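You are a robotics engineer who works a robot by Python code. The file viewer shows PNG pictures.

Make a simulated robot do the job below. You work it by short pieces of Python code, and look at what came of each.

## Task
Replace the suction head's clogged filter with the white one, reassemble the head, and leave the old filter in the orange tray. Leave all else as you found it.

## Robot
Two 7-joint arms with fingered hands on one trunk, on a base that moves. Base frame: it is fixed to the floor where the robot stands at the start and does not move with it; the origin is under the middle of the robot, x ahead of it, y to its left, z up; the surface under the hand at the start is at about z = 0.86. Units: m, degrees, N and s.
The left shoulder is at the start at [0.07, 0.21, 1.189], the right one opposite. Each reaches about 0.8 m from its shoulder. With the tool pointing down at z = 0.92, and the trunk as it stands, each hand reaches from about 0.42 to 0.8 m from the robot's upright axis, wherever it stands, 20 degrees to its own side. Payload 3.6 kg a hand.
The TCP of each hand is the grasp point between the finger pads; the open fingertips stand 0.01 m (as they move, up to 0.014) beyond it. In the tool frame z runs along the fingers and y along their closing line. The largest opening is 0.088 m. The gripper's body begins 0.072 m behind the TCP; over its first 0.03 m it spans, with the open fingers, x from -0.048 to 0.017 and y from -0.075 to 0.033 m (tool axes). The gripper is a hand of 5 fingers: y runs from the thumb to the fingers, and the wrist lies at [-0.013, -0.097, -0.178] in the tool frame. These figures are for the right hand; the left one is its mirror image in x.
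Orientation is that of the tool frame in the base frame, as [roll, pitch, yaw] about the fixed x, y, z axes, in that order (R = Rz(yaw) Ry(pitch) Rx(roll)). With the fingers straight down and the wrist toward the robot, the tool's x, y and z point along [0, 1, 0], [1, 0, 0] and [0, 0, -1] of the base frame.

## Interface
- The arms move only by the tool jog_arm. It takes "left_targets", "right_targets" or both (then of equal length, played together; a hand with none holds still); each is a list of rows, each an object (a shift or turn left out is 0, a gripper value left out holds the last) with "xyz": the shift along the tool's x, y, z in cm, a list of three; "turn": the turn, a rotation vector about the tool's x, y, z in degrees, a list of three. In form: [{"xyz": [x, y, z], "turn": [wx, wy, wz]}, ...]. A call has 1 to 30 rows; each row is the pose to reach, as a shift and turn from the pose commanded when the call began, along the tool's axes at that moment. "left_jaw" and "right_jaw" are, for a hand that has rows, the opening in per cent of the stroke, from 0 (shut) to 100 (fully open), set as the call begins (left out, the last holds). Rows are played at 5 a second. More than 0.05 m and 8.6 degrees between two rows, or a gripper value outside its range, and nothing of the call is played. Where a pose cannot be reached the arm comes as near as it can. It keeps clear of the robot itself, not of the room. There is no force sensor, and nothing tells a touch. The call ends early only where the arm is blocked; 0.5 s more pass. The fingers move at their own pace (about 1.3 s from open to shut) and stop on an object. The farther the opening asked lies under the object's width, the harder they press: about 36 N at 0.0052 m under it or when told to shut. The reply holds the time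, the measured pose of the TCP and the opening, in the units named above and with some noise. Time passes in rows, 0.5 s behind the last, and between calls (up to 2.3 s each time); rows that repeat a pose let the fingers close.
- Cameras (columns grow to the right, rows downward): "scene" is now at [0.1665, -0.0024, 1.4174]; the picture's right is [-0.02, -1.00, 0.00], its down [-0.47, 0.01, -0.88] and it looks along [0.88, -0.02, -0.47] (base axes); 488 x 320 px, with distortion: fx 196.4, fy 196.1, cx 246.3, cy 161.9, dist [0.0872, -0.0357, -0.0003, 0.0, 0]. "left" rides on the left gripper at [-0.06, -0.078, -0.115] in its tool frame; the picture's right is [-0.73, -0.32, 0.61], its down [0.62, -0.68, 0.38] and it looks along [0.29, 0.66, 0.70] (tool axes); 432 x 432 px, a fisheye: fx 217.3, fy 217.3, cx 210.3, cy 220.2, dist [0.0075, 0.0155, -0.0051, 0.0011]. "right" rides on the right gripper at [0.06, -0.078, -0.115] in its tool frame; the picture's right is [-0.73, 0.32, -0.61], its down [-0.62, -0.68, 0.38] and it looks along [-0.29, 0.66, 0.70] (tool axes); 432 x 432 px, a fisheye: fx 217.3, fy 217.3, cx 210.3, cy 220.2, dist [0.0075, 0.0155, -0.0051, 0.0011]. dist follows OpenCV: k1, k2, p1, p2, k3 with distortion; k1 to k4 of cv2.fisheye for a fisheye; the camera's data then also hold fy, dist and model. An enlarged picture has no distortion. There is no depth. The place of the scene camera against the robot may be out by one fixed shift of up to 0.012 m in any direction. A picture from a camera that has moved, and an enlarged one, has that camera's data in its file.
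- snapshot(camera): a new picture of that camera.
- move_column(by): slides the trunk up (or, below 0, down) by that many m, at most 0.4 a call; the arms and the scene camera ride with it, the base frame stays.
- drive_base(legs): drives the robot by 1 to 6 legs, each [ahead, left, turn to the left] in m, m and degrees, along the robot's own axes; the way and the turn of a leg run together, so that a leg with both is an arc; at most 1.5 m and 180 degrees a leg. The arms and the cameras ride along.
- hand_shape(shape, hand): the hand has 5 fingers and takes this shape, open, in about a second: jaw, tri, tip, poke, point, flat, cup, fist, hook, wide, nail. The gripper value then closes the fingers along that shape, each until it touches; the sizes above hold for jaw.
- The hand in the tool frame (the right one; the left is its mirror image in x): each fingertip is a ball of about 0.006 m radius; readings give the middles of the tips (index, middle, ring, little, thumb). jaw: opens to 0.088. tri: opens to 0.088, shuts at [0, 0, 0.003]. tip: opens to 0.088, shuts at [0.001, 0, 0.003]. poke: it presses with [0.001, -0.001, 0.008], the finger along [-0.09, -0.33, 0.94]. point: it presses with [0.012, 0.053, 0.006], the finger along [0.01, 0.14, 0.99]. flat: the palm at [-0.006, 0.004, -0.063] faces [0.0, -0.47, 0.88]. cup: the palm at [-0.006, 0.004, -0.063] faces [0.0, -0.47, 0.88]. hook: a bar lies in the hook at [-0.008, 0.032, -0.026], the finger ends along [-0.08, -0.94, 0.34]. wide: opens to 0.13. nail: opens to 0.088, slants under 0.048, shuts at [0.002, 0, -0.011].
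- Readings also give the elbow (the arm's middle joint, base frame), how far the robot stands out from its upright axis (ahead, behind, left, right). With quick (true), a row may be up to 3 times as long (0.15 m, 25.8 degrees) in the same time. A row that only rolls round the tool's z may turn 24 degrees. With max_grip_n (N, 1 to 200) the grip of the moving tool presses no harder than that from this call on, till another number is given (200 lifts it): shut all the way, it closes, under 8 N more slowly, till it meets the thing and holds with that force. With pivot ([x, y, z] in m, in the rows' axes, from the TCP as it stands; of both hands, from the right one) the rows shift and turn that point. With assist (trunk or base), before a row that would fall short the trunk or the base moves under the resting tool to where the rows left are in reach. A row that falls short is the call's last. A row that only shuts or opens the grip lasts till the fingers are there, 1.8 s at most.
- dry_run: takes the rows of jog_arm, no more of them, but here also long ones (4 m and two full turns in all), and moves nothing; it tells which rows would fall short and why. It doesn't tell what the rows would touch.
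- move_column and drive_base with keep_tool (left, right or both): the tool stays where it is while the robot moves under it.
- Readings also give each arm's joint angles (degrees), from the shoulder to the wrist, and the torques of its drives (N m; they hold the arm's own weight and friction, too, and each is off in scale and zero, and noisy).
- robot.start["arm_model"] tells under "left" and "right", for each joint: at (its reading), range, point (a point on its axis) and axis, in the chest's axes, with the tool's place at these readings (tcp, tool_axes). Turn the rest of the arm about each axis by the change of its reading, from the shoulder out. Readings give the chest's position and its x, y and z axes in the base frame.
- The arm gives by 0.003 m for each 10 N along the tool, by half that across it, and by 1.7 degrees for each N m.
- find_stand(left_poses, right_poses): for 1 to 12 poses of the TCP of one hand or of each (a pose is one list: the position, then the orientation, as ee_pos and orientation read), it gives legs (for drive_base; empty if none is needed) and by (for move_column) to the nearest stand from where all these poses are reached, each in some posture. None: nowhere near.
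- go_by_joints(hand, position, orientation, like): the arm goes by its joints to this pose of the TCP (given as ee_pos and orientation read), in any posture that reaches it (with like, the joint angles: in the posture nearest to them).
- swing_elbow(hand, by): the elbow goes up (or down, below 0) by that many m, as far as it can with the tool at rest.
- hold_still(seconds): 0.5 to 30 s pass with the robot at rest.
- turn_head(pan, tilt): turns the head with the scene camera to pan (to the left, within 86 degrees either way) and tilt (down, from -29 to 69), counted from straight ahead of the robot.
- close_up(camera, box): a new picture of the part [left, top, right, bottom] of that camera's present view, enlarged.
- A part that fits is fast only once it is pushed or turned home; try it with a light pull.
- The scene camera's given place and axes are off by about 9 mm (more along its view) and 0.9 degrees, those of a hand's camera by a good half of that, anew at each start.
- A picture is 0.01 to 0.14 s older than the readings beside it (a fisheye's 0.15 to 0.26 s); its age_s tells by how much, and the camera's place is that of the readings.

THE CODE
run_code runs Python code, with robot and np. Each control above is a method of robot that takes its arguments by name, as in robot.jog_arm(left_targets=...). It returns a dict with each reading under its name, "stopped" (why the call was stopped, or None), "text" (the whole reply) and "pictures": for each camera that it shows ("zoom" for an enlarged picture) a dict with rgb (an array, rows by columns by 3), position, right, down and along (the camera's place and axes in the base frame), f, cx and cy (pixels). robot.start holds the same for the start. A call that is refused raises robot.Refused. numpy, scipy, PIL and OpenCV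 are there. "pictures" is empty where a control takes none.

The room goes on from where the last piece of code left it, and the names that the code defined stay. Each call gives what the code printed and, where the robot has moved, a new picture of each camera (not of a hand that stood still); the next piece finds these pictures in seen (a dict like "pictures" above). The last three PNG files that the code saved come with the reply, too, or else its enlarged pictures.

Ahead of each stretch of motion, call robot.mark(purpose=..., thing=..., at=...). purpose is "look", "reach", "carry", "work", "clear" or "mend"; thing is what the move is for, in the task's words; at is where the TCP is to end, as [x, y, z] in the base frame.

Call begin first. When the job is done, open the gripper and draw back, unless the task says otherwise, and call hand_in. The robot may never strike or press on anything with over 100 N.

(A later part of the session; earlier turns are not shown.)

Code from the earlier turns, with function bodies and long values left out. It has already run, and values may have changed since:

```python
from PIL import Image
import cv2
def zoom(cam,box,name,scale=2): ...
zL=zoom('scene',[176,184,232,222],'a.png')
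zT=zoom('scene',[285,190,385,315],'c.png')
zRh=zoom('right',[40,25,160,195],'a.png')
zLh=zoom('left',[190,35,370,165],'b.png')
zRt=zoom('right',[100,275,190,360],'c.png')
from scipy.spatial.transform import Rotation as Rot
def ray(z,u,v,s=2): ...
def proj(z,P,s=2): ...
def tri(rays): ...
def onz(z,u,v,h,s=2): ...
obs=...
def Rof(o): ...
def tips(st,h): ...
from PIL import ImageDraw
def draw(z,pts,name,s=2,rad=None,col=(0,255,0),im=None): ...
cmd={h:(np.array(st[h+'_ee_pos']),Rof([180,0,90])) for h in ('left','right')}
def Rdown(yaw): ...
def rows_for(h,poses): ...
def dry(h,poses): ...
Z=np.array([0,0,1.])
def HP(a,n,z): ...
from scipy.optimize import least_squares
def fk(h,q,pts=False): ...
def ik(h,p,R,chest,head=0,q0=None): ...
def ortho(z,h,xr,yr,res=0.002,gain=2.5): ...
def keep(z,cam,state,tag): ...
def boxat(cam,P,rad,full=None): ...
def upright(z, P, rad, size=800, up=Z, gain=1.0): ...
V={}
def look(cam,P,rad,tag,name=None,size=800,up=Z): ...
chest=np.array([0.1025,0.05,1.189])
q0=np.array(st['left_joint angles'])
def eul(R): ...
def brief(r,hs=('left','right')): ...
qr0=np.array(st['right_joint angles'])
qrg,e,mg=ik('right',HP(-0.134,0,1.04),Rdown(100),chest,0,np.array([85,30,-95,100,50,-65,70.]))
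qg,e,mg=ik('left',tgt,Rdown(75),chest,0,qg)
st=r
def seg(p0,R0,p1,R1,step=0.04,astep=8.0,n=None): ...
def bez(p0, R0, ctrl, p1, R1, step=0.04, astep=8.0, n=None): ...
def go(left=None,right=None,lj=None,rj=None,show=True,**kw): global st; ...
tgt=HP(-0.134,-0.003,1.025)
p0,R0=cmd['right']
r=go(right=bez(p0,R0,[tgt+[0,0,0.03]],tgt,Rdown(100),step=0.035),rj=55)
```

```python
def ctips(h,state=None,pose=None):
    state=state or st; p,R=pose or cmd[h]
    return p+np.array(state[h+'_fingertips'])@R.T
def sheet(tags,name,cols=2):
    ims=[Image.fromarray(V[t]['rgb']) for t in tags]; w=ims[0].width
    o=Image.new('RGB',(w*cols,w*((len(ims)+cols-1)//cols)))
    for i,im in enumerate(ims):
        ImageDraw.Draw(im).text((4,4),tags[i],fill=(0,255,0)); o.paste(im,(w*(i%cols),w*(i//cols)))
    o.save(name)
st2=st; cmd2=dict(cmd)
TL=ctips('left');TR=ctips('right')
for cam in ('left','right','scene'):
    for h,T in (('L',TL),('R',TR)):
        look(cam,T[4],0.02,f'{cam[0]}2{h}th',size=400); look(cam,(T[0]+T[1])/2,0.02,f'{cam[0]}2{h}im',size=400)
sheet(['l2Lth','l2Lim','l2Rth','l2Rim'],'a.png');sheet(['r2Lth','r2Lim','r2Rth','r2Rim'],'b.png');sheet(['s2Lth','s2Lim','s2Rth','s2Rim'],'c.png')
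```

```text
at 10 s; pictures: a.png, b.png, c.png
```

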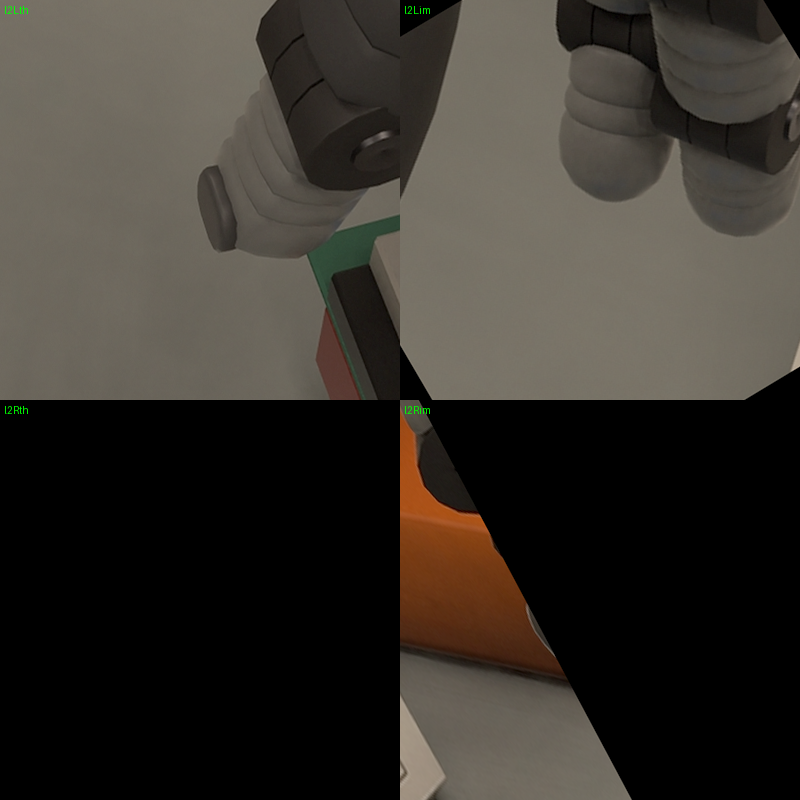

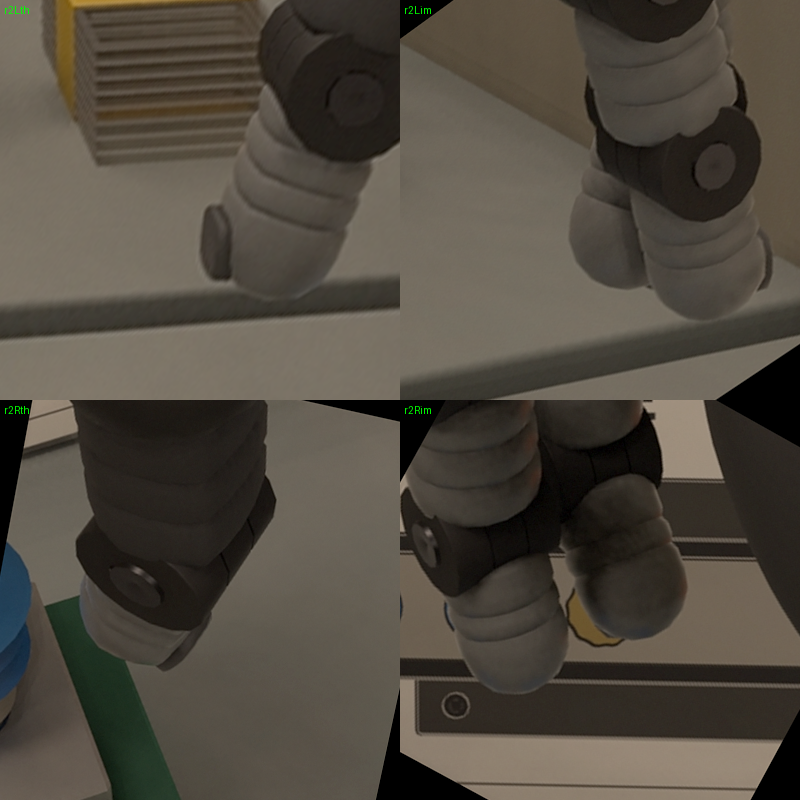

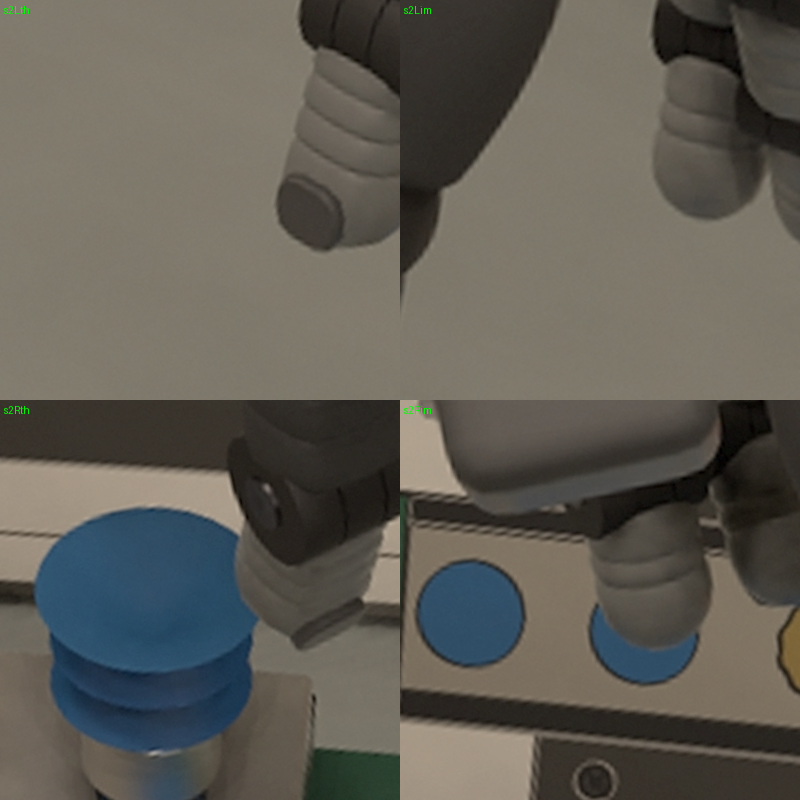

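```python
def orth(M):
    u,s,vt=np.linalg.svd(M);return u@vt
def camR(z):
    z=z.get('src',z); return orth(np.stack([z['right'],z['down'],z['along']],1))
Mn={'right':(np.array([0.06,-0.078,-0.115]),orth(np.array([[-0.7265,0.3222,-0.607],[-0.6235,-0.681,0.3845],[-0.2892,0.6575,0.696]]).T))}
Fx=np.diag([-1,1,1.]); Mn['left']=(Fx@Mn['right'][0],Fx@Mn['right'][1]@Fx)
POSE={};OBS=[]
def addpose(pid,cam,z,meas=None,cm=None):
    # estimate of the tool pose from all readings of one rest
    Rc=camR(z);pc=np.array(z['position'])
    if cam=='scene': POSE[pid]=dict(cam=cam,p=pc,R=Rc); return
    Rt=Rc@Mn[cam][1].T; ps=[pc-Rt@Mn[cam][0]];Rs=[Rt]
    for m in (meas or []): ps.append(np.array(m[cam+'_ee_pos']));Rs+= [Rof(m[cam+'_orientation'])]*2
    if cm is not None: ps.append(cm[0])
    POSE[pid]=dict(cam=cam,p=np.mean(ps,0),R=orth(np.mean(Rs,0)),n=len(ps))
def addobs(pid,z,d,s=1,sig=1.0):
    for k,(u,v) in d.items():
        o,dd=ray(z,u,v,s); OBS.append(dict(pid=pid,name=k,d=camR(z).T@dd,sig=sig))
s1={'left_ee_pos':[0.5326,0.3158,1.0574],'left_orientation':[-179.9,0,90],'right_ee_pos':[0.62155,-0.13765,1.07445],'right_orientation':[-179.8,0,90]}
addpose('l0','left',zLh,[robot.start]);addpose('r0','right',zRh,[robot.start]);addpose('s0','scene',zL)
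addpose('l1','left',V['l1L'],[s1,s1]);addpose('r1','right',V['r1R'],[s1,s1]);addpose('s1','scene',V['s1R'])
addpose('l2','left',V['l2L'],[st2,st2],cmd2['left']);addpose('r2','right',V['r2R'],[st2],cmd2['right']);addpose('s2','scene',V['s2Lth'])
for k,o in obs.items():
    for (z,u,v),pid in zip(o,('s0','r0','l0')): addobs(pid,z,{k:(u,v)},2,2.0)
addobs('s0',zT,{'filter':(487,456)},2,2);addobs('r0',zRt,{'filter':(530,383)},2,1)
addobs('r1',V['r1R'],dict(cup3=(369.5,261.5),cup4=(527,411),nut2=(224,163),greenFR=(504,716),greenBR=(695,543),greyFR=(494,616),baseholeR=(280.5,621),redFRbot=(456,709),baseFRbot=(285,703)))
addobs('l1',V['l1L'],dict(cup1=(193.5,261),cup2=(422,273.5),nut1=(667,355),greyFL=(99,468),greenFL=(35,571),greenBL=(96,398),redFLbot=(111,677)))
addobs('r1',V['r1L'],dict(cup1=(371.5,202.5),cup2=(431.5,317.5),nut1=(507,541),greyFL=(258,312),greenFL=(218,359),baseholeL=(241,745),redFLbot=(235,489)))
addobs('l1',V['l1R'],dict(cup3=(307,293),cup4=(497.5,235),nut2=(82,437),greyFR=(621,408),greenFR=(687,490),redFRbot=(630,620)))
addobs('s1',V['s1R'],dict(cup3=(380.5,265.5),cup4=(604,299.5),nut2=(146,287),greyFR=(668,516),greenFR=(719,623),greenBR=(756,411),redFRbot=(645,700),baseholeR=(384,789)))
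addobs('s1',V['s1L'],dict(cup1=(308,209),cup2=(490,293),nut1=(696,455),greyFL=(180,369),greenFL=(112,437),redFLbot=(168,564)))
addobs('r2',V['r2R'],dict(cup3=(217.5,279.5),cup4=(482.5,299),greyFR=(560,517),greenFR=(615,599),redFRbot=(531,644),baseholeR=(289,714)))
addobs('l2',V['l2L'],dict(cup1=(279,206.5),cup2=(512,347.5),greyFL=(147,349),redFLbot=(165,481),baseholeL=(339,691),nut1=(766,554)))
addobs('r2',V['r2L'],dict(cup1=(378.5,386.5),cup2=(464.5,490.5),nut1=(580,702),greyFL=(263,502),greenFL=(220,552),redFLbot=(241,677)))
TIP={}
for i,nm in ((0,'i'),(1,'m'),(4,'t')):
    TIP['L2'+nm]=('l2',np.array(st2['left_fingertips'][i]));TIP['R2'+nm]=('r2',np.array(st2['right_fingertips'][i]))
addobs('l2',V['l2Lim'],dict(L2m=(215,146),L2i=(341,181)));addobs('l2',V['l2Lth'],dict(L2t=(279,198)),sig=2)
addobs('r2',V['r2Lth'],dict(L2t=(277,240)));addobs('r2',V['r2Lim'],dict(L2i=(303,265),L2m=(224,235)))
addobs('r2',V['r2Rim'],dict(R2i=(113,238),R2m=(232,184)));addobs('r2',V['r2Rth'],dict(R2t=(140,205)),sig=2)
addobs('s2',V['s2Lth'],dict(L2t=(345,188)),sig=2);addobs('s2',V['s2Lim'],dict(L2m=(309,164)));addobs('s2',V['s2Rim'],dict(R2i=(254,193)))
addobs('s2',V['s2Rth'],dict(R2t=(296,176)),sig=2);addobs('s2',V['s2Rth'],dict(cup4=(152,190)),sig=1.5)
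def rv(x): return cv2.Rodrigues(np.array(x,float))[0]
PTS={}
def ba(verbose=True):
    global MT,PTS,TRUE
    names=sorted({o['name'] for o in OBS if o['name'] not in TIP}); names=[n for n in names if len({o['pid'] for o in OBS if o['name']==n})>1]
    ob=[o for o in OBS if o['name'] in names or o['name'] in TIP]
    pids=list(POSE)
    def cams(x):
        M={};T={};Cm={}
        for i,c in enumerate(('left','right','scene')):
            d=x[6*i:6*i+6]
            M[c]=(Mn[c][0]+d[:3]*1e-3,Mn[c][1]@rv(d[3:]*1e-3)) if c!='scene' else (d[:3]*1e-3,rv(d[3:]*1e-3))
        for j,pid in enumerate(pids):
            P=POSE[pid];d=x[18+6*j:24+6*j];p=P['p']+d[:3]*1e-3;R=rv(d[3:]*1e-3)@P['R'];T[pid]=(p,R)
            m=M[P['cam']];Cm[pid]=(p+R@m[0],R@m[1])
        return M,T,Cm
    n0=18+6*len(pids);x0=np.zeros(n0+3*len(names));M,T,Cm=cams(x0)
    for i,n in enumerate(names):
        x0[n0+3*i:n0+3*i+3]=1000*tri([(Cm[o['pid']][0],Cm[o['pid']][1]@o['d']) for o in ob if o['name']==n])[0]
    idx={n:i for i,n in enumerate(names)}
    def f(x,det=False):
        M,T,Cm=cams(x);res=[]
        for o in ob:
            n=o['name']
            if n in TIP: t=T[TIP[n][0]];X=t[0]+t[1]@TIP[n][1]
            else: X=x[n0+3*idx[n]:n0+3*idx[n]+3]*1e-3
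            c,R=Cm[o['pid']];v=X-c;D=np.linalg.norm(v)
            if n.startswith('cup'):
                hv=np.array([v[0],v[1],0]);X=X-hv*(0.0127/D)**2;v=X-c
            e=R.T@v; e=(e-o['d']*(e@o['d']))*1000
            res.append(e if det else e/(0.3*o['sig']))
        if det: return res
        pri=[x[0:3]/3,x[3:6]/6,x[6:9]/3,x[9:12]/6,x[12:15]/7,x[15:18]/10]
        for j,pid in enumerate(pids):
            d=x[18+6*j:24+6*j];P=POSE[pid]
            sp=(2.5 if pid=='s0' else 1.0) if P['cam']=='scene' else 0.95/np.sqrt(P['n'])
            pri+=[d[:3]/sp,d[3:]/(2.0 if P['cam']=='scene' else 1.0)]
        return np.concatenate(res+pri)
    s=least_squares(f,x0,loss='soft_l1',f_scale=1.5,max_nfev=30)
    MT,TRUE,Cm=cams(s.x)
    cov=np.linalg.inv(s.jac.T@s.jac);sd=np.sqrt(np.diag(cov))
    PTS={n:s.x[n0+3*i:n0+3*i+3]*1e-3 for n,i in idx.items()}
    if verbose:
        print('mounts',np.round(s.x[:18].reshape(3,6),1),'\nsd',np.round(sd[:18].reshape(3,6),1))
        for j,pid in enumerate(pids): print(pid,np.round(s.x[18+6*j:24+6*j],1))
        for n,i in idx.items(): print(n,PTS[n],np.round(sd[n0+3*i:n0+3*i+3],1))
        print('large:',[(o['pid'],o['name'],round(float(np.linalg.norm(e)),1)) for o,e in zip(ob,f(s.x,True)) if np.linalg.norm(e)>0.6*o['sig']])
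ba()
```

```text
mounts [[  2.5  -5.3   1.6  -7.4  -3.   -8.7]
 [  0.5  -8.   -7.5   3.    7.8  -5.7]
 [ -5.   -3.3  -1.8 -11.  -13.1 -10.4]] 
sd [[0.7 0.5 0.6 2.5 2.7 1.7]
 [0.8 0.6 0.7 2.8 2.9 1.6]
 [2.3 2.2 1.2 3.8 3.7 2.2]]
l0 [-0.2  0.6 -0.3 -0.4  0.3  0.6]
r0 [ 0.2 -0.3 -0.1  0.2  0.2 -0.4]
s0 [-0.3  0.4 -1.2  0.   0.7 -0.6]
l1 [ 0.2 -1.1  0.1  0.1 -0.3 -0.4]
r1 [ 0.  -0.2  0.1 -0.2 -0.2  0.1]
s1 [-0.  -0.   0.2 -0.1  0.2  0.5]
l2 [-0.   0.2  0.2  0.2  0.3 -0.3]
r2 [-0.3  0.4 -0.2 -0.1 -0.1  0.2]
s2 [ 0.1  0.1  0.   0.3 -0.6  0.7]
baseFRbot [ 0.6093 -0.0126  0.8613] [0.9 0.5 1.3]
baseholeL [0.7004 0.1916 0.8726] [0.8 0.7 1.1]
baseholeR [ 0.6246 -0.0034  0.8712] [0.9 0.5 1.2]
cup1 [0.7476 0.2085 0.9833] [0.7 0.5 0.7]
cup2 [0.7324 0.1694 0.9831] [0.7 0.5 0.6]
cup3 [ 0.6627 -0.0092  0.9823] [0.7 0.4 0.8]
cup4 [ 0.6473 -0.0482  0.9824] [0.8 0.4 0.9]
filter [ 0.4984 -0.2421  0.8801] [1.3 1.4 3.2]
greenBR [ 0.6626 -0.085   0.9292] [1.2 0.5 1.6]
greenFL [0.7327 0.2457 0.9296] [0.8 0.6 0.8]
greenFR [ 0.6114 -0.065   0.9287] [0.8 0.5 1.1]
greyFL [0.7344 0.2312 0.9496] [0.7 0.6 0.7]
greyFR [ 0.6225 -0.0564  0.9483] [0.8 0.5 1. ]
nut1 [0.716  0.1266 0.967 ] [0.7 0.5 0.7]
nut2 [0.6797 0.0335 0.9666] [0.7 0.4 0.8]
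redFLbot [0.7279 0.234  0.9024] [0.8 0.6 0.8]
redFRbot [ 0.6162 -0.0536  0.9011] [0.8 0.5 1.1]
large: [('l0', 'nut1', 1.5), ('r0', 'cup4', 1.7), ('l0', 'greyFL', 2.0), ('r0', 'greyFR', 2.0), ('r0', 'greenFR', 2.7), ('r0', 'redFRbot', 1.5), ('r2', 'R2i', 0.6), ('s2', 'R2t', 1.3)]
at 10 s; pictures: none, as the robot has not moved
```

```python
pp=np.array([PTS[k] for k in ('cup1','cup2','nut1','nut2','cup3','cup4')])
C=pp.mean(0)*[1,1,0]; A=np.linalg.svd((pp-pp.mean(0))[:,:2])[2][0]; A=np.r_[A*np.sign(A[1]),0]; N=np.array([A[1],-A[0],0]); YAW=np.degrees(np.arctan2(A[1],A[0]))
def toH(p): p=np.array(p); return np.array([(p-C)@A,(p-C)@N,p[2]])
print(C,A,YAW)
for k,p in PTS.items(): print(k,toH(p))
print('bias',TRUE['l2'][0]-cmd['left'][0],TRUE['r2'][0]-cmd['right'][0])
cmd['right']=(cmd['right'][0]+0.7*(TRUE['r2'][0]-cmd['right'][0]),cmd['right'][1])
LOG=[]
G={'cup4':(HP(-0.1378,0,0.9742),Rdown(100))}
robot.mark(purpose='reach',thing='outer right suction cup',at=G['cup4'][0].tolist())
p0,R0=cmd['right']
r=go(right=bez(p0,R0,[G['cup4'][0]+[0,0,0.03]],*G['cup4'],step=0.02),rj=48)
look('right',HP(-0.1378,0,0.97),0.04,'r3','a.png');look('scene',HP(-0.1378,0,0.97),0.04,'s3','b.png')
```

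```text
[0.6976 0.0801 0.    ] [0.3637 0.9315 0.    ] 68.67014561098908
baseFRbot [-0.1185 -0.0486  0.8613]
baseholeL [ 0.1049 -0.0379  0.8726]
baseholeR [-0.1043 -0.0376  0.8712]
cup1 [ 0.1378 -0.0001  0.9833]
cup2 [ 0.0958 -0.0001  0.9831]
cup3 [-0.0959 -0.      0.9823]
cup4 [-0.1378 -0.0002  0.9824]
filter [-0.3726 -0.0684  0.8801]
greenBR [-0.1665  0.0274  0.9292]
greenFL [ 0.1671 -0.0276  0.9296]
greenFR [-0.1665 -0.0275  0.9287]
greyFL [ 0.1541 -0.0207  0.9496]
greyFR [-0.1544 -0.0203  0.9483]
nut1 [0.05   0.0002 0.967 ]
nut2 [-0.0499  0.0002  0.9666]
redFLbot [ 0.1544 -0.0277  0.9024]
redFRbot [-0.1542 -0.0273  0.9011]
bias [ 0.001  -0.0008 -0.0005] [-0.0007  0.0005  0.0004]
t 11.5 stopped None
right pos [0.6471, -0.0477, 0.9736] err mm [-0.4  0.6 -0.6] ori [-179.8, -0.1, 99.8] rot err [ 0.1  0.2 -0.2] w 0.0412
   q [96.5, 39.7, -104.8, 110.1, -124.7, 62.7, -107.7] tau [13.51, 0.16, 5.23, -0.4, -0.31, -0.11, 0.05]
   tips [[0.0075, 0.0272, 0.005], [-0.0062, 0.0274, 0.002], [-0.021, -0.0058, -0.0458], [-0.0307, -0.0072, -0.0508], [0.0001, -0.0272, 0.0019]]
at 11 s; pictures: scene, right, a.png, b.png
```

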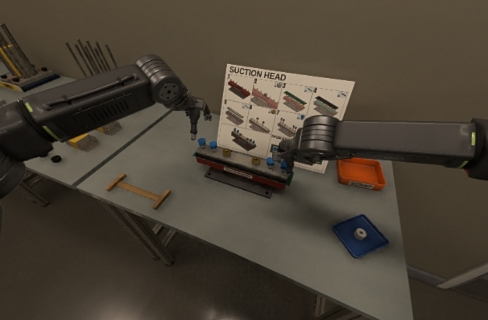

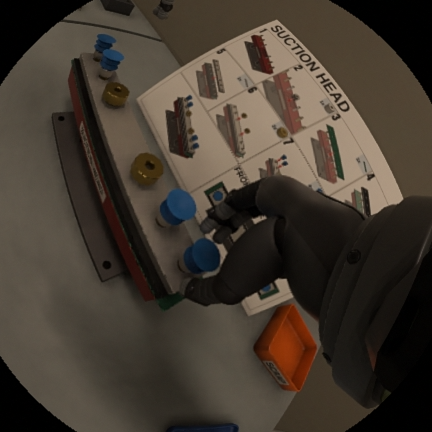

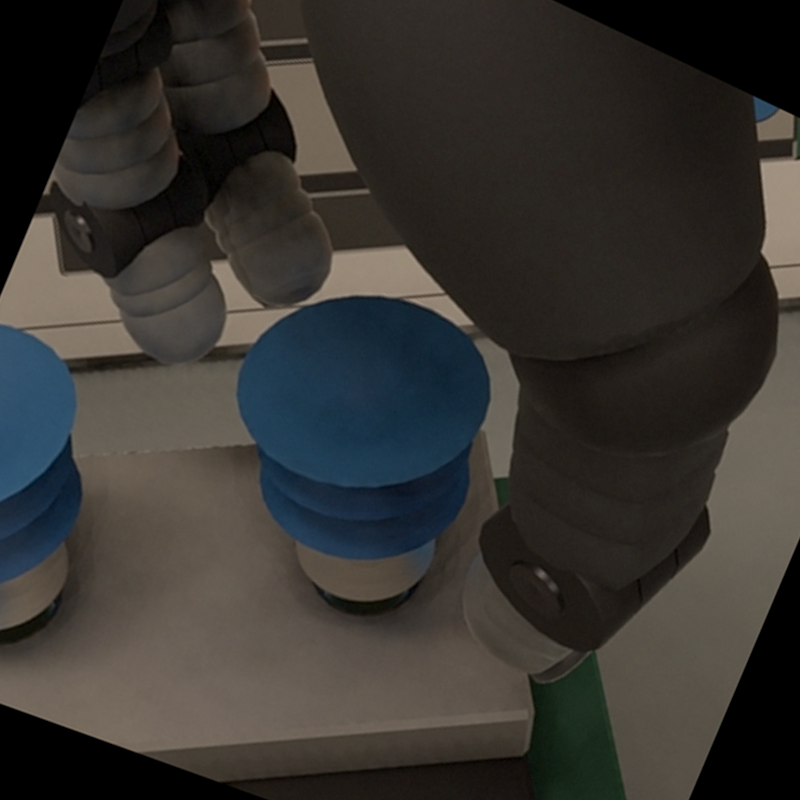

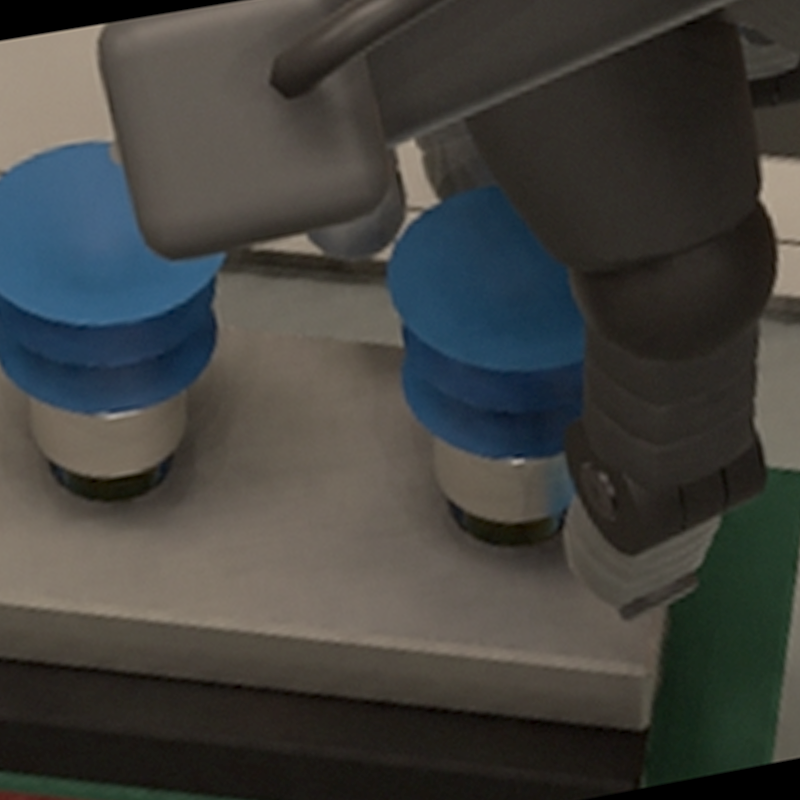

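```python
def tray(z,u,v,s=1):
    # calibrated ray in the tool frame of the camera's own hand
    o,d=ray(z,u,v,s); m=MT[z['cam']]; return m[0],m[1]@camR(z).T@d
def on_tool_z(z,u,v,tz):
    o,d=tray(z,u,v); return o+d*(tz-o[2])/d[2]
def calib(z,pose=None):
    # copy of a view with the calibrated camera pose (pose: tool pose to be assumed)
    cam=z['cam'];Rc=camR(z)
    if cam=='scene': p=z['position']+Rc@MT[cam][0];R=Rc@MT[cam][1]
    else:
        if pose is None:
            Rt=Rc@Mn[cam][1].T;pose=(z['position']-Rt@Mn[cam][0],Rt)
        p=pose[0]+pose[1]@MT[cam][0];R=pose[1]@MT[cam][1]
    D=R@Rc.T;w=dict(z);w.pop('src',None);w.update(position=p,right=D@z['right'],down=D@z['down'],along=D@z['along']);return w
print(on_tool_z(V['r3'],364,391,-0.0086))
addpose('r3','right',V['r3'],[st],cmd['right']);addobs('r3',V['r3'],dict(cup4=(364,391)))
TIP['R3i']=('r3',np.array(st['right_fingertips'][0]));TIP['R3m']=('r3',np.array(st['right_fingertips'][1]))
addobs('r3',V['r3'],dict(R3i=(175,311),R3m=(282,256)))
robot.mark(purpose='work',thing='outer right suction cup',at=(G['cup4'][0]+[0,0,0.005]).tolist())
r=go(right=[cmd['right']],rj=0,max_grip_n=25)
look('right',HP(-0.1378,0,0.97),0.04,'r4','a.png')
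```

```text
[ 0.0033 -0.0044 -0.0086]
t 13.1 stopped None
right pos [0.6469, -0.0478, 0.9733] err mm [-0.6  0.5 -0.9] ori [-179.8, -0.1, 99.8] rot err [ 0.1  0.2 -0.2] w 0.016
   q [96.5, 39.7, -104.8, 110.2, -124.8, 62.7, -107.6] tau [14.12, -0.33, 6.06, -0.31, -0.37, -0.28, 0.01]
   tips [[0.0093, 0.0136, 0.0043], [-0.0081, 0.0133, 0.0031], [-0.0207, -0.0063, -0.0489], [-0.0296, -0.0075, -0.0523], [-0.0007, -0.0148, 0.0022]]
at 13 s; pictures: scene, right, a.png
```

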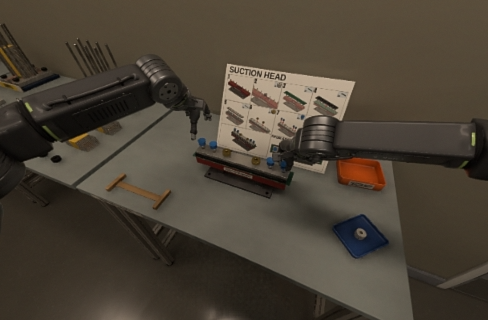

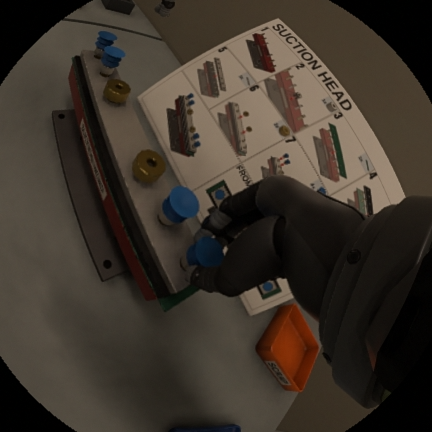

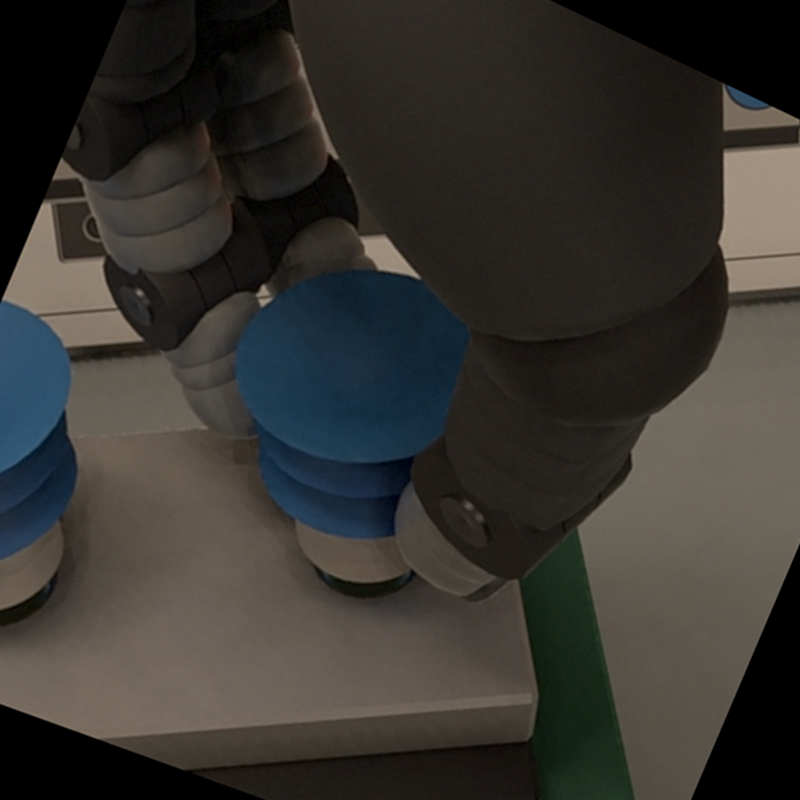

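```python
print(V['r2R']['position'],V['r2Lth']['position'],V['r2R']['src']['age_s'],V['r2Lth']['src']['age_s'])
print(on_tool_z(V['r4'],362,366,-0.0086))
st4=st
look('right',HP(-0.105,0,0.95),0.075,'r4R','a.png');look('right',HP(0.105,0,0.98),0.075,'r4L','b.png')
look('left',HP(0.115,0,0.96),0.065,'l4L','c.png')
print(V['r4']['position'],V['r4R']['position'],V['l2L']['position'],V['l4L']['position'])
```

```text
[ 0.5511 -0.0036  1.1414] [ 0.5511 -0.0036  1.1414] 0.224 0.224
[ 0.0016 -0.0014 -0.0086]
[ 0.5576 -0.0025  1.0893] [ 0.5576 -0.0025  1.0893] [0.6488 0.1605 1.1556] [0.6488 0.1605 1.1557]
at 13 s; pictures: a.png, b.png, c.png
```

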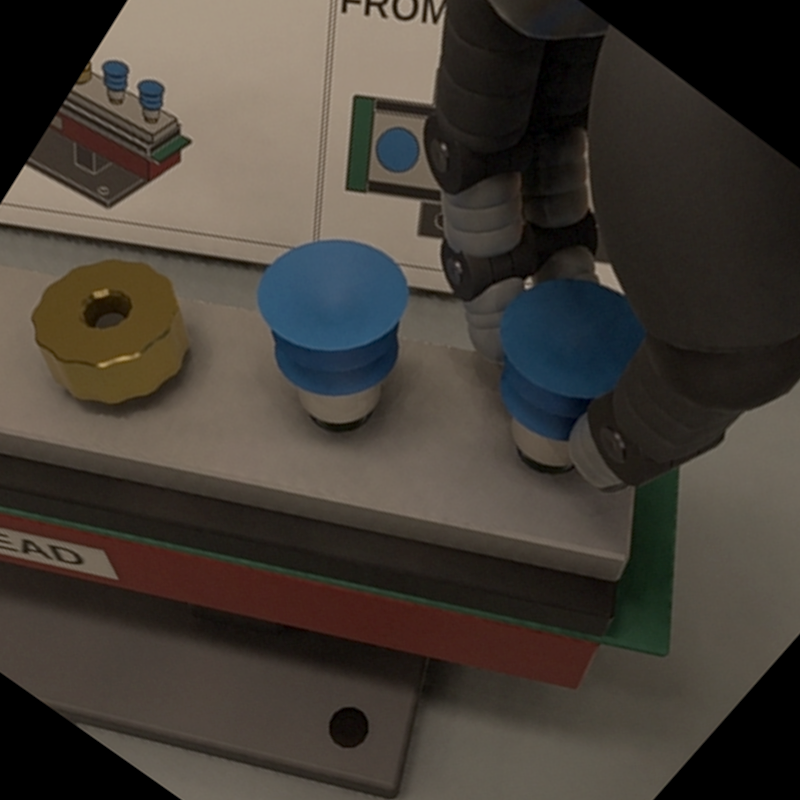

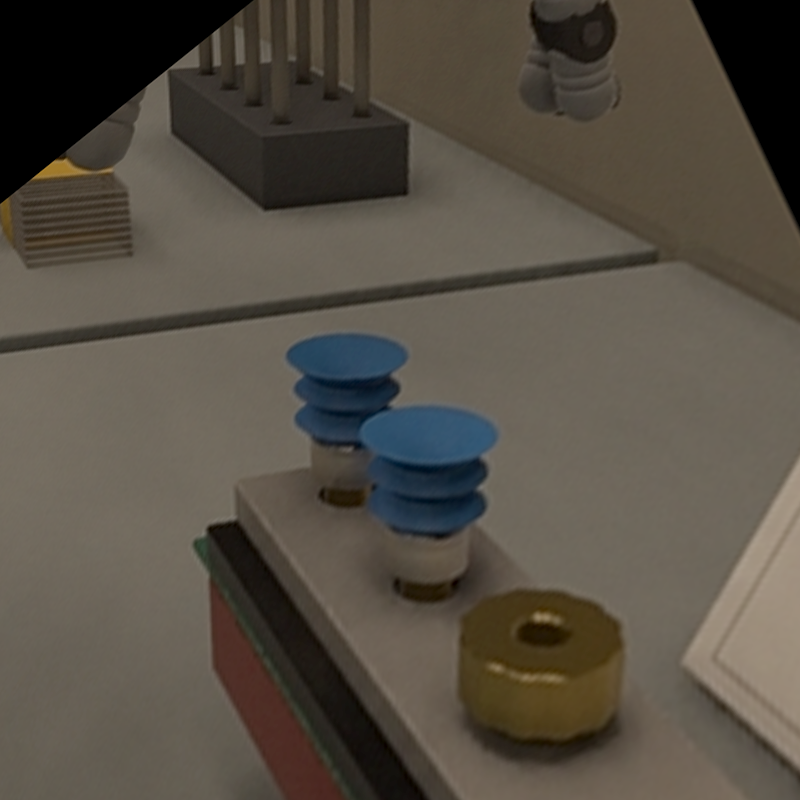

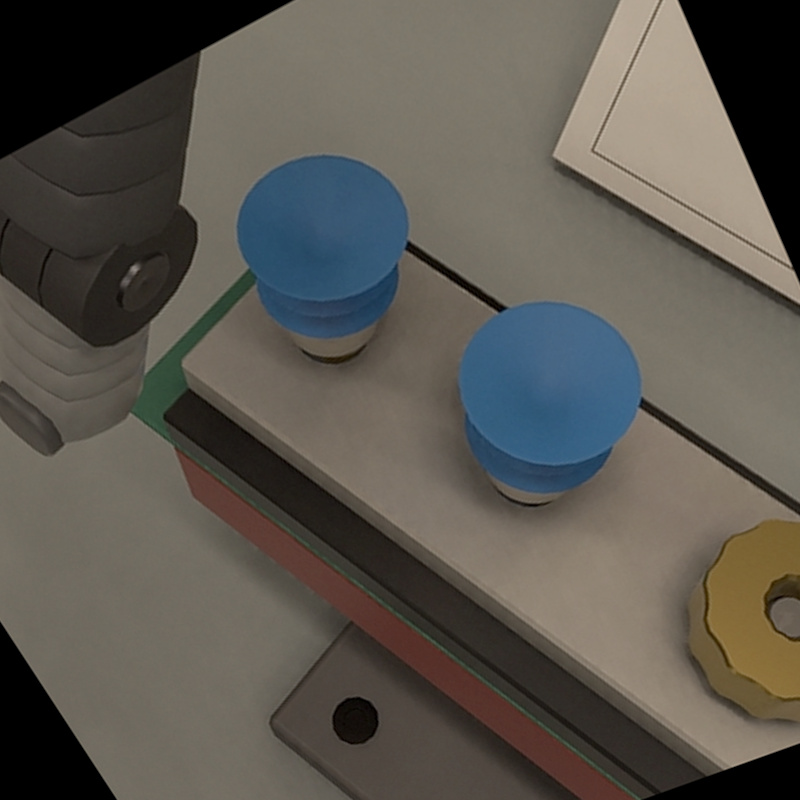

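```python
addpose('r4','right',V['r4R'],[st4],None)
POSE['r2']['n']=0.15;POSE['r3']['n']=0.1
addobs('r4',V['r4R'],dict(cup3=(333.5,294.5),nut2=(106,308),greyFR=(629,561),greenFR=(668,652),redFRbot=(578,687),baseholeR=(349,727)))
addobs('r4',V['r4L'],dict(cup1=(348,357),cup2=(429,436),nut1=(544,628),greyFL=(235,483),greenFL=(194,543),redFLbot=(213,670)))
addobs('r4',V['r4L'],dict(L2i=(585,92),L2m=(550,85),L2t=(100,138)),sig=2)
addobs('r4',V['r4'],dict(cup4=(362,366)))
ba()
def refit():
    global C,A,N,YAW
    pp=np.array([PTS[k] for k in ('cup1','cup2','nut1','nut2','cup3','cup4')])
    C=pp.mean(0)*[1,1,0]; A=np.linalg.svd((pp-pp.mean(0))[:,:2])[2][0]; A=np.r_[A*np.sign(A[1]),0]; N=np.array([A[1],-A[0],0]); YAW=np.degrees(np.arctan2(A[1],A[0]))
    print(C,A,YAW)
refit()
for k,p in PTS.items(): print(k,toH(p))
print('cup4 in tool',TRUE['r4'][1].T@(PTS['cup4']-TRUE['r4'][0]),'bias',TRUE['r4'][0]-cmd['right'][0],TRUE['l2'][0]-cmd['left'][0])
```

```text
mounts [[  2.2  -5.3   1.3  -9.8  -3.3  -7.8]
 [  0.3  -7.5  -7.5   2.8   5.9  -6. ]
 [ -4.8  -3.6  -1.8 -12.3 -14.   -9.7]] 
sd [[0.6 0.5 0.6 2.5 2.6 1.7]
 [0.8 0.7 0.8 2.7 2.8 1.6]
 [2.3 2.2 1.2 3.8 3.7 2.2]]
l0 [-0.2  0.6 -0.2 -0.4  0.3  0.7]
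r0 [-0.1 -0.2 -0.3  0.1  0.3 -0.3]
s0 [-0.2  0.3 -1.2 -0.1  0.7 -0.6]
l1 [ 0.2 -0.9  0.1  0.1 -0.3 -0.4]
r1 [-0.3  0.  -0.2 -0.3  0.   0.1]
s1 [ 0.  -0.   0.3 -0.3  0.3  0.8]
l2 [-0.1  0.5 -0.1  0.2  0.4 -0.3]
r2 [-0.8  0.6 -0.4 -0.   0.  -0.2]
s2 [ 0.1  0.  -0.   0.7 -0.7  0.4]
r3 [ 2.4 -1.   2.2  0.   0.  -0. ]
r4 [ 1.1 -0.3  1.   0.2 -0.6  0.1]
baseFRbot [ 0.6089 -0.0121  0.8608] [0.9 0.5 1.3]
baseholeL [0.6999 0.1921 0.8723] [0.8 0.7 1.1]
baseholeR [ 0.6242 -0.0029  0.8708] [0.8 0.5 1.2]
cup1 [0.7473 0.2089 0.983 ] [0.7 0.5 0.6]
cup2 [0.732  0.1698 0.9827] [0.7 0.5 0.6]
cup3 [ 0.6626 -0.0088  0.9818] [0.7 0.4 0.8]
cup4 [ 0.6472 -0.0478  0.9818] [0.8 0.4 0.9]
filter [ 0.4983 -0.242   0.8792] [1.3 1.4 3.2]
greenBR [ 0.6624 -0.0846  0.9285] [1.2 0.5 1.6]
greenFL [0.7322 0.2462 0.9293] [0.8 0.6 0.7]
greenFR [ 0.6112 -0.0647  0.9281] [0.8 0.5 1. ]
greyFL [0.7339 0.2316 0.9494] [0.7 0.6 0.7]
greyFR [ 0.6222 -0.056   0.9478] [0.8 0.4 1. ]
nut1 [0.7156 0.127  0.9668] [0.7 0.5 0.6]
nut2 [0.6794 0.0339 0.9662] [0.7 0.4 0.8]
redFLbot [0.7274 0.2345 0.902 ] [0.8 0.6 0.8]
redFRbot [ 0.6159 -0.0532  0.9005] [0.8 0.5 1.1]
large: [('l0', 'nut1', 1.6), ('r0', 'cup4', 1.6), ('l0', 'greyFL', 1.9), ('r0', 'greyFR', 2.1), ('r0', 'greenFR', 2.7), ('r0', 'redFRbot', 1.6), ('l2', 'L2m', 0.6), ('r2', 'L2m', 0.7), ('r2', 'R2m', 0.6), ('r2', 'R2t', 1.4), ('s2', 'R2t', 1.4), ('r3', 'R3i', 0.9), ('r3', 'R3m', 1.5)]
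[0.6973 0.0805 0.    ] [0.3628 0.9319 0.    ] 68.72793491662331
baseFRbot [-0.1184 -0.0488  0.8608]
baseholeL [ 0.105  -0.0382  0.8723]
baseholeR [-0.1043 -0.0379  0.8708]
cup1 [ 0.1378 -0.      0.983 ]
cup2 [ 0.0958 -0.0001  0.9827]
cup3 [-0.0959  0.      0.9818]
cup4 [-0.1378 -0.0001  0.9818]
filter [-0.3727 -0.0685  0.8792]
greenBR [-0.1665  0.0274  0.9285]
greenFL [ 0.1671 -0.0276  0.9293]
greenFR [-0.1665 -0.0276  0.9281]
greyFL [ 0.1541 -0.0208  0.9494]
greyFR [-0.1545 -0.0205  0.9478]
nut1 [0.05   0.0001 0.9668]
nut2 [-0.0499  0.0002  0.9662]
redFLbot [ 0.1544 -0.0279  0.902 ]
redFRbot [-0.1541 -0.0274  0.9005]
cup4 in tool [ 0.0003  0.0005 -0.0072] bias [-0.0007  0.      0.0004] [ 0.0008 -0.0005 -0.0007]
at 13 s; pictures: none, as the robot has not moved
```

```python
p0,R0=cmd['right']
robot.mark(purpose='work',thing='outer right suction cup',at=(p0+[0,0,0.006]).tolist())
r=go(right=seg(p0,R0,p0+[0,0,0.006],R0,n=3))
look('right',HP(-0.1378,0,0.97),0.04,'r5','a.png');look('left',HP(0.115,0,0.96),0.065,'l5L','b.png')
```

```text
t 14.2 stopped None
right pos [0.6466, -0.0474, 0.9783] err mm [-0.9  0.9 -1.9] ori [-179.9, -0.1, 99.8] rot err [ 0.1  0.1 -0.2] w 0.0139
   q [97.1, 39.8, -104.4, 110.4, -124.0, 63.2, -108.0] tau [13.44, -0.97, 5.97, -0.68, -0.22, -0.14, -0.06]
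   tips [[0.0093, 0.0136, 0.0043], [-0.0094, 0.0113, 0.0029], [-0.0208, -0.0051, -0.0539], [-0.0309, -0.0055, -0.0587], [0.0008, -0.0148, 0.0022]]
at 14 s; pictures: scene, right, a.png, b.png
```

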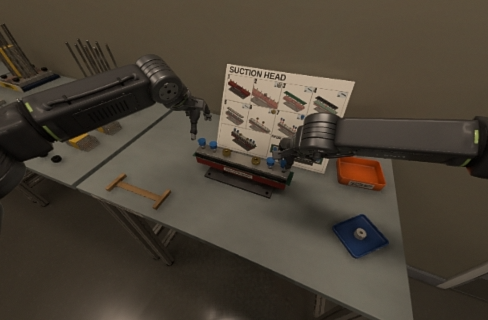

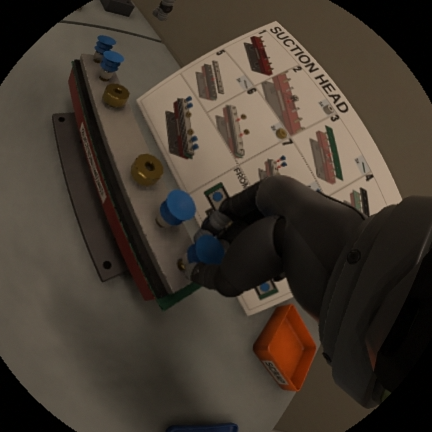

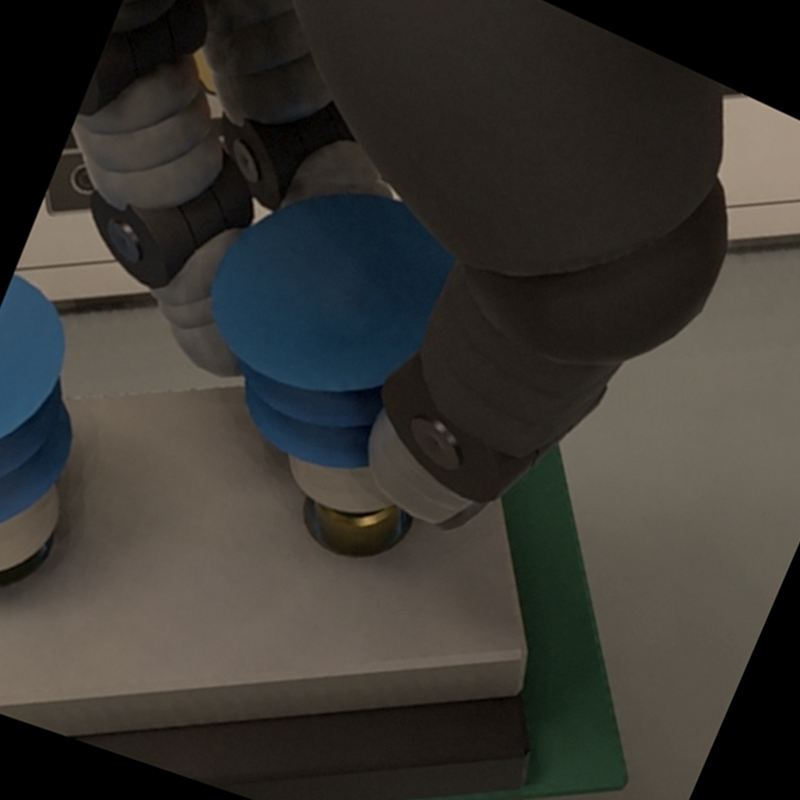

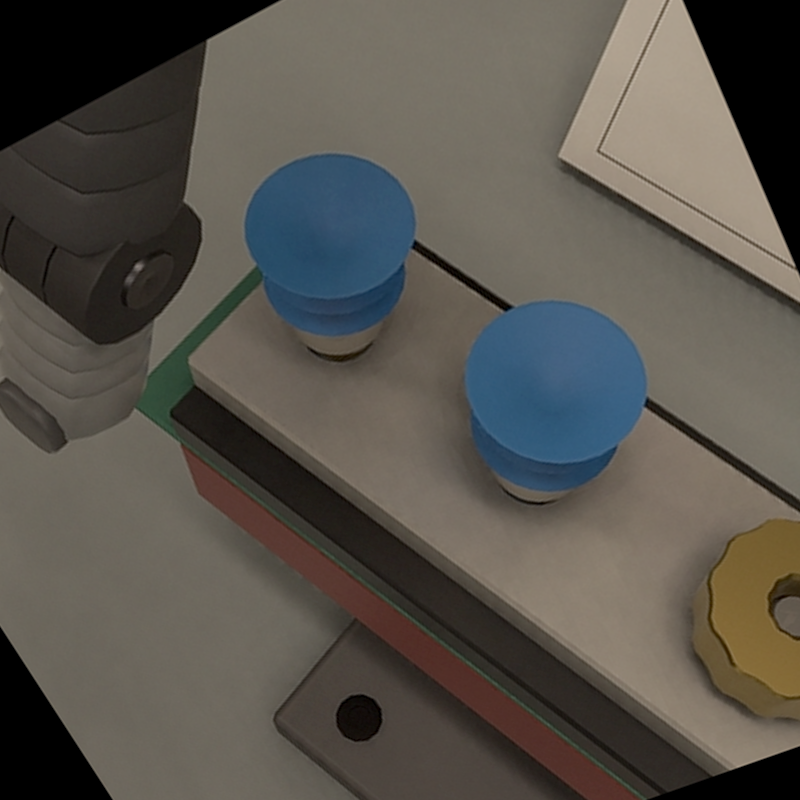

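```python
def circ(P,r,n=48): return np.array([np.array(P)+r*np.array([np.cos(t),np.sin(t),0]) for t in np.linspace(0,2*np.pi,n+1)])
def overlay(z,lines,name=None,crop=None,scale=1):
    im=Image.fromarray(z['rgb']); im=im.resize((im.width*scale,im.height*scale),Image.BICUBIC); d=ImageDraw.Draw(im)
    for L in lines:
        col=(0,255,0)
        if isinstance(L,tuple): L,col=L
        d.line([tuple(x) for x in proj(z,L,scale)],fill=col)
    if crop: im=im.crop([c*scale for c in crop])
    if name: im.save(name)
    return im
def at_plane(z,u,v,P0,nrm):
    o,d=ray(z,u,v,1);return o+d*((P0-o)@nrm)/(d@nrm)
w=calib(V['l1L'],TRUE['l1'])
hd=(w['position']-PTS['cup2'])*[1,1,0];hd/=np.linalg.norm(hd)
print('stem front bottom',toH(at_plane(w,420,417,PTS['cup2']+0.0077*hd,hd)))
print('hole front',toH(at_plane(w,419,434,PTS['cup2']+0.0063*hd,hd)))
hd=(w['position']-PTS['nut1'])*[1,1,0];hd/=np.linalg.norm(hd)
print('nut front top/bottom',toH(at_plane(w,664,398,PTS['nut1']+0.0135*hd,hd)),toH(at_plane(w,662,451,PTS['nut1']+0.0135*hd,hd)))
print('grey bottom FL',toH(at_plane(w,101,503,HP(0,-0.021,0),N)))
for n in (-0.026,-0.027): print('black FL top/bottom',toH(at_plane(w,96,531,HP(0,n,0),N)),toH(at_plane(w,98,568,HP(0,n,0),N)))
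print('red top',toH(at_plane(w,103,582,HP(0,-0.0276,0),N)))
w2=calib(V['l2L'],TRUE['l2'])
print('black FL top',*tri([ray(w,96,531,1),ray(w2,133,401,1),ray(calib(V['r4L'],TRUE['r4']),206,526,1),ray(calib(V['r1L'],TRUE['r1']),227,354,1)]))
print(toH(tri([ray(w,96,531,1),ray(w2,133,401,1),ray(calib(V['r4L'],TRUE['r4']),206,526,1),ray(calib(V['r1L'],TRUE['r1']),227,354,1)])[0]))
c2=PTS['cup2'];n1=PTS['nut1']
overlay(w,[circ(c2,0.013),circ(c2-0.028*Z,0.0077),circ(c2-0.034*Z,0.0063),circ(n1,0.014),circ(n1-0.013*Z,0.014),circ(n1,0.004)],'a.png',(330,200,780,500),2)
Image.fromarray(V['l1L']['rgb']).crop((20,380,260,700)).resize((720,960),Image.BICUBIC).save('b.png')
```

```text
stem front bottom [ 0.0953 -0.0078  0.9553]
hole front [ 0.0956 -0.0064  0.9502]
nut front top/bottom [ 0.0509 -0.0134  0.9666] [ 0.0503 -0.0134  0.9546]
grey bottom FL [ 0.1545 -0.021   0.9412]
black FL top/bottom [ 0.1547 -0.026   0.9385] [ 0.1552 -0.026   0.9292]
black FL top/bottom [ 0.1544 -0.027   0.9393] [ 0.1549 -0.027   0.9301]
red top [ 0.1541 -0.0276  0.9272]
black FL top [0.7274 0.2342 0.94  ] [np.float64(0.0), np.float64(0.5), np.float64(0.3), np.float64(0.3)]
[ 0.1541 -0.0278  0.94  ]
at 14 s; pictures: a.png, b.png
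```

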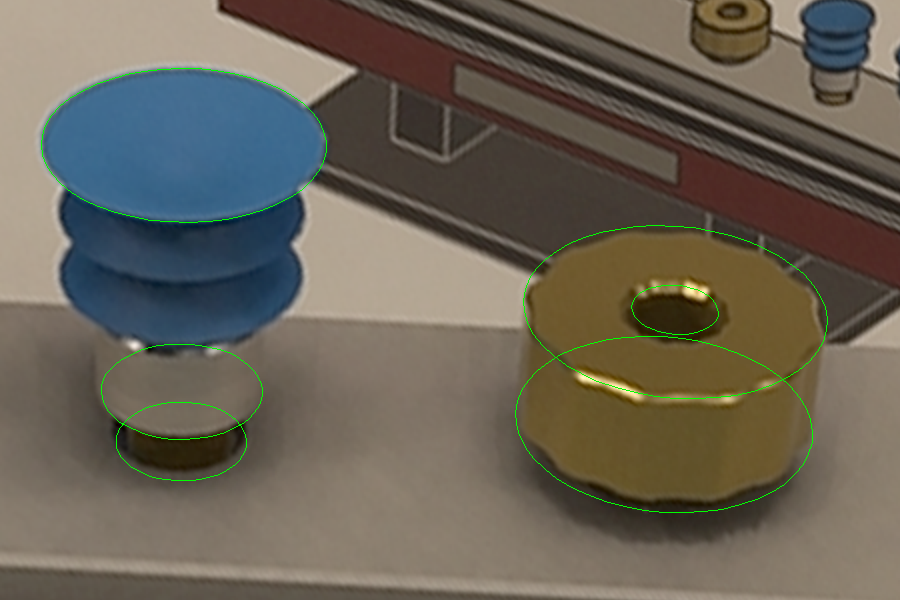

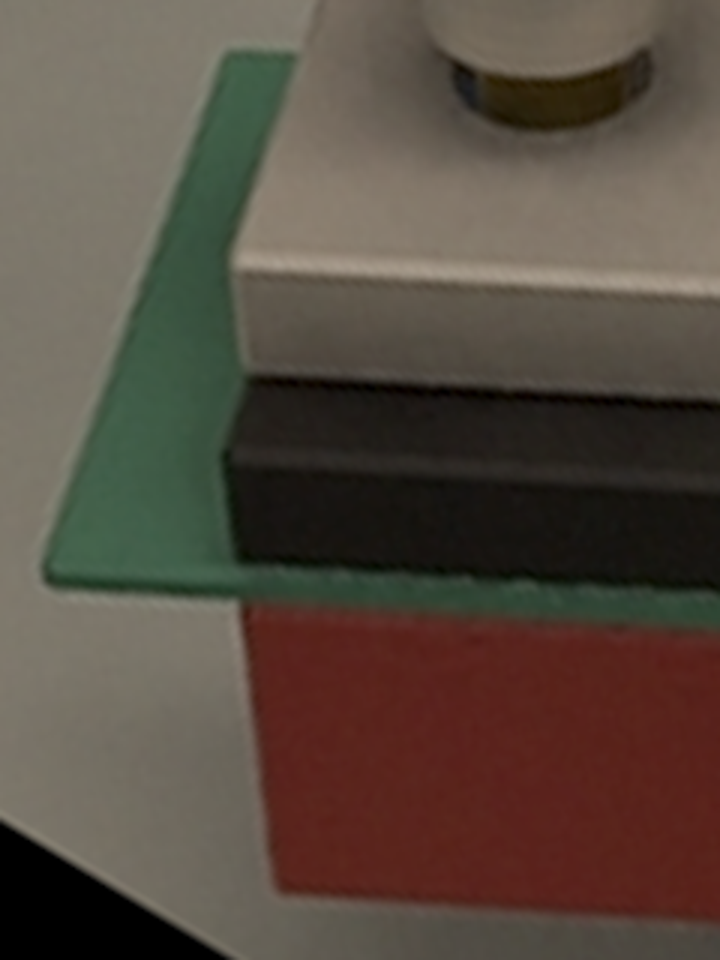

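```python
def toolview(z):
    # the view with its calibrated pose in the tool frame
    return calib(z,(np.zeros(3),np.eye(3)))
def cupmodel(top,ax=np.array([0,0,1.])):
    top=np.array(top);return [circ(top,0.013),circ(top+ax*0.008,0.0114),circ(top+ax*0.0153,0.0114),circ(top+ax*0.0275,0.008)]
t=on_tool_z(V['r5'],340,292.5,-0.0072);print(t)
overlay(toolview(V['r5']),cupmodel(t),'a.png',(150,130,600,600),2)
PL={'cup4':(HP(-0.265,-0.02,0.8805),Rdown(100)),'cup3':(HP(-0.22,-0.07,0.8805),Rdown(100)),'nut2':(HP(-0.235,-0.145,0.87),Rdown(105))}
for k,(p,R) in PL.items(): print(k,p,dry('right',[(p+[0,0,0.12],R),(p,R)]).split('\n')[0])
PL.update({'cup1':(HP(0.315,-0.04,0.8805),Rdown(75)),'cup2':(HP(0.265,-0.04,0.8805),Rdown(75)),'nut1':(HP(0.215,-0.045,0.87),Rdown(75))})
for k in ('cup1','cup2','nut1'):
    p,R=PL[k];print(k,p,dry('left',[(p+[0,0,0.12],R),(p,R)]).split('\n')[0])
Sx=calib(dict(robot.snapshot(camera='scene')['pictures']['scene'],cam='scene'))
im=Image.fromarray(Sx['rgb']).resize((976,640),Image.BICUBIC)
draw(Sx,[p*[1,1,0]+0.861*Z for p,R in PL.values()]+[HP(a,n,0.861) for a in (-0.155,0.155) for n in (-0.097,-0.153)],'b.png',im=im,rad=0.012)
```

```text
[ 0.0014  0.0015 -0.0072]
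cup4 [ 0.5826 -0.1592  0.8805] every row is in reach
cup3 [ 0.5523 -0.0991  0.8805] every row is in reach
nut2 [ 0.477  -0.0859  0.87  ] right hand would fall short: row 1, 2 (row 1: joint 4 at its end (1 is at the shoulder); short by 0.023 m and 1.0 degrees; another posture of the arm reaches the last pose; with assist the robot looks for a place from which the rows are in reach)
cup1 [0.7744 0.3885 0.8805] every row is in reach
cup2 [0.7562 0.3419 0.8805] every row is in reach
nut1 [0.7334 0.2972 0.87  ] every row is in reach
at 14 s; pictures: scene, a.png, b.png
```

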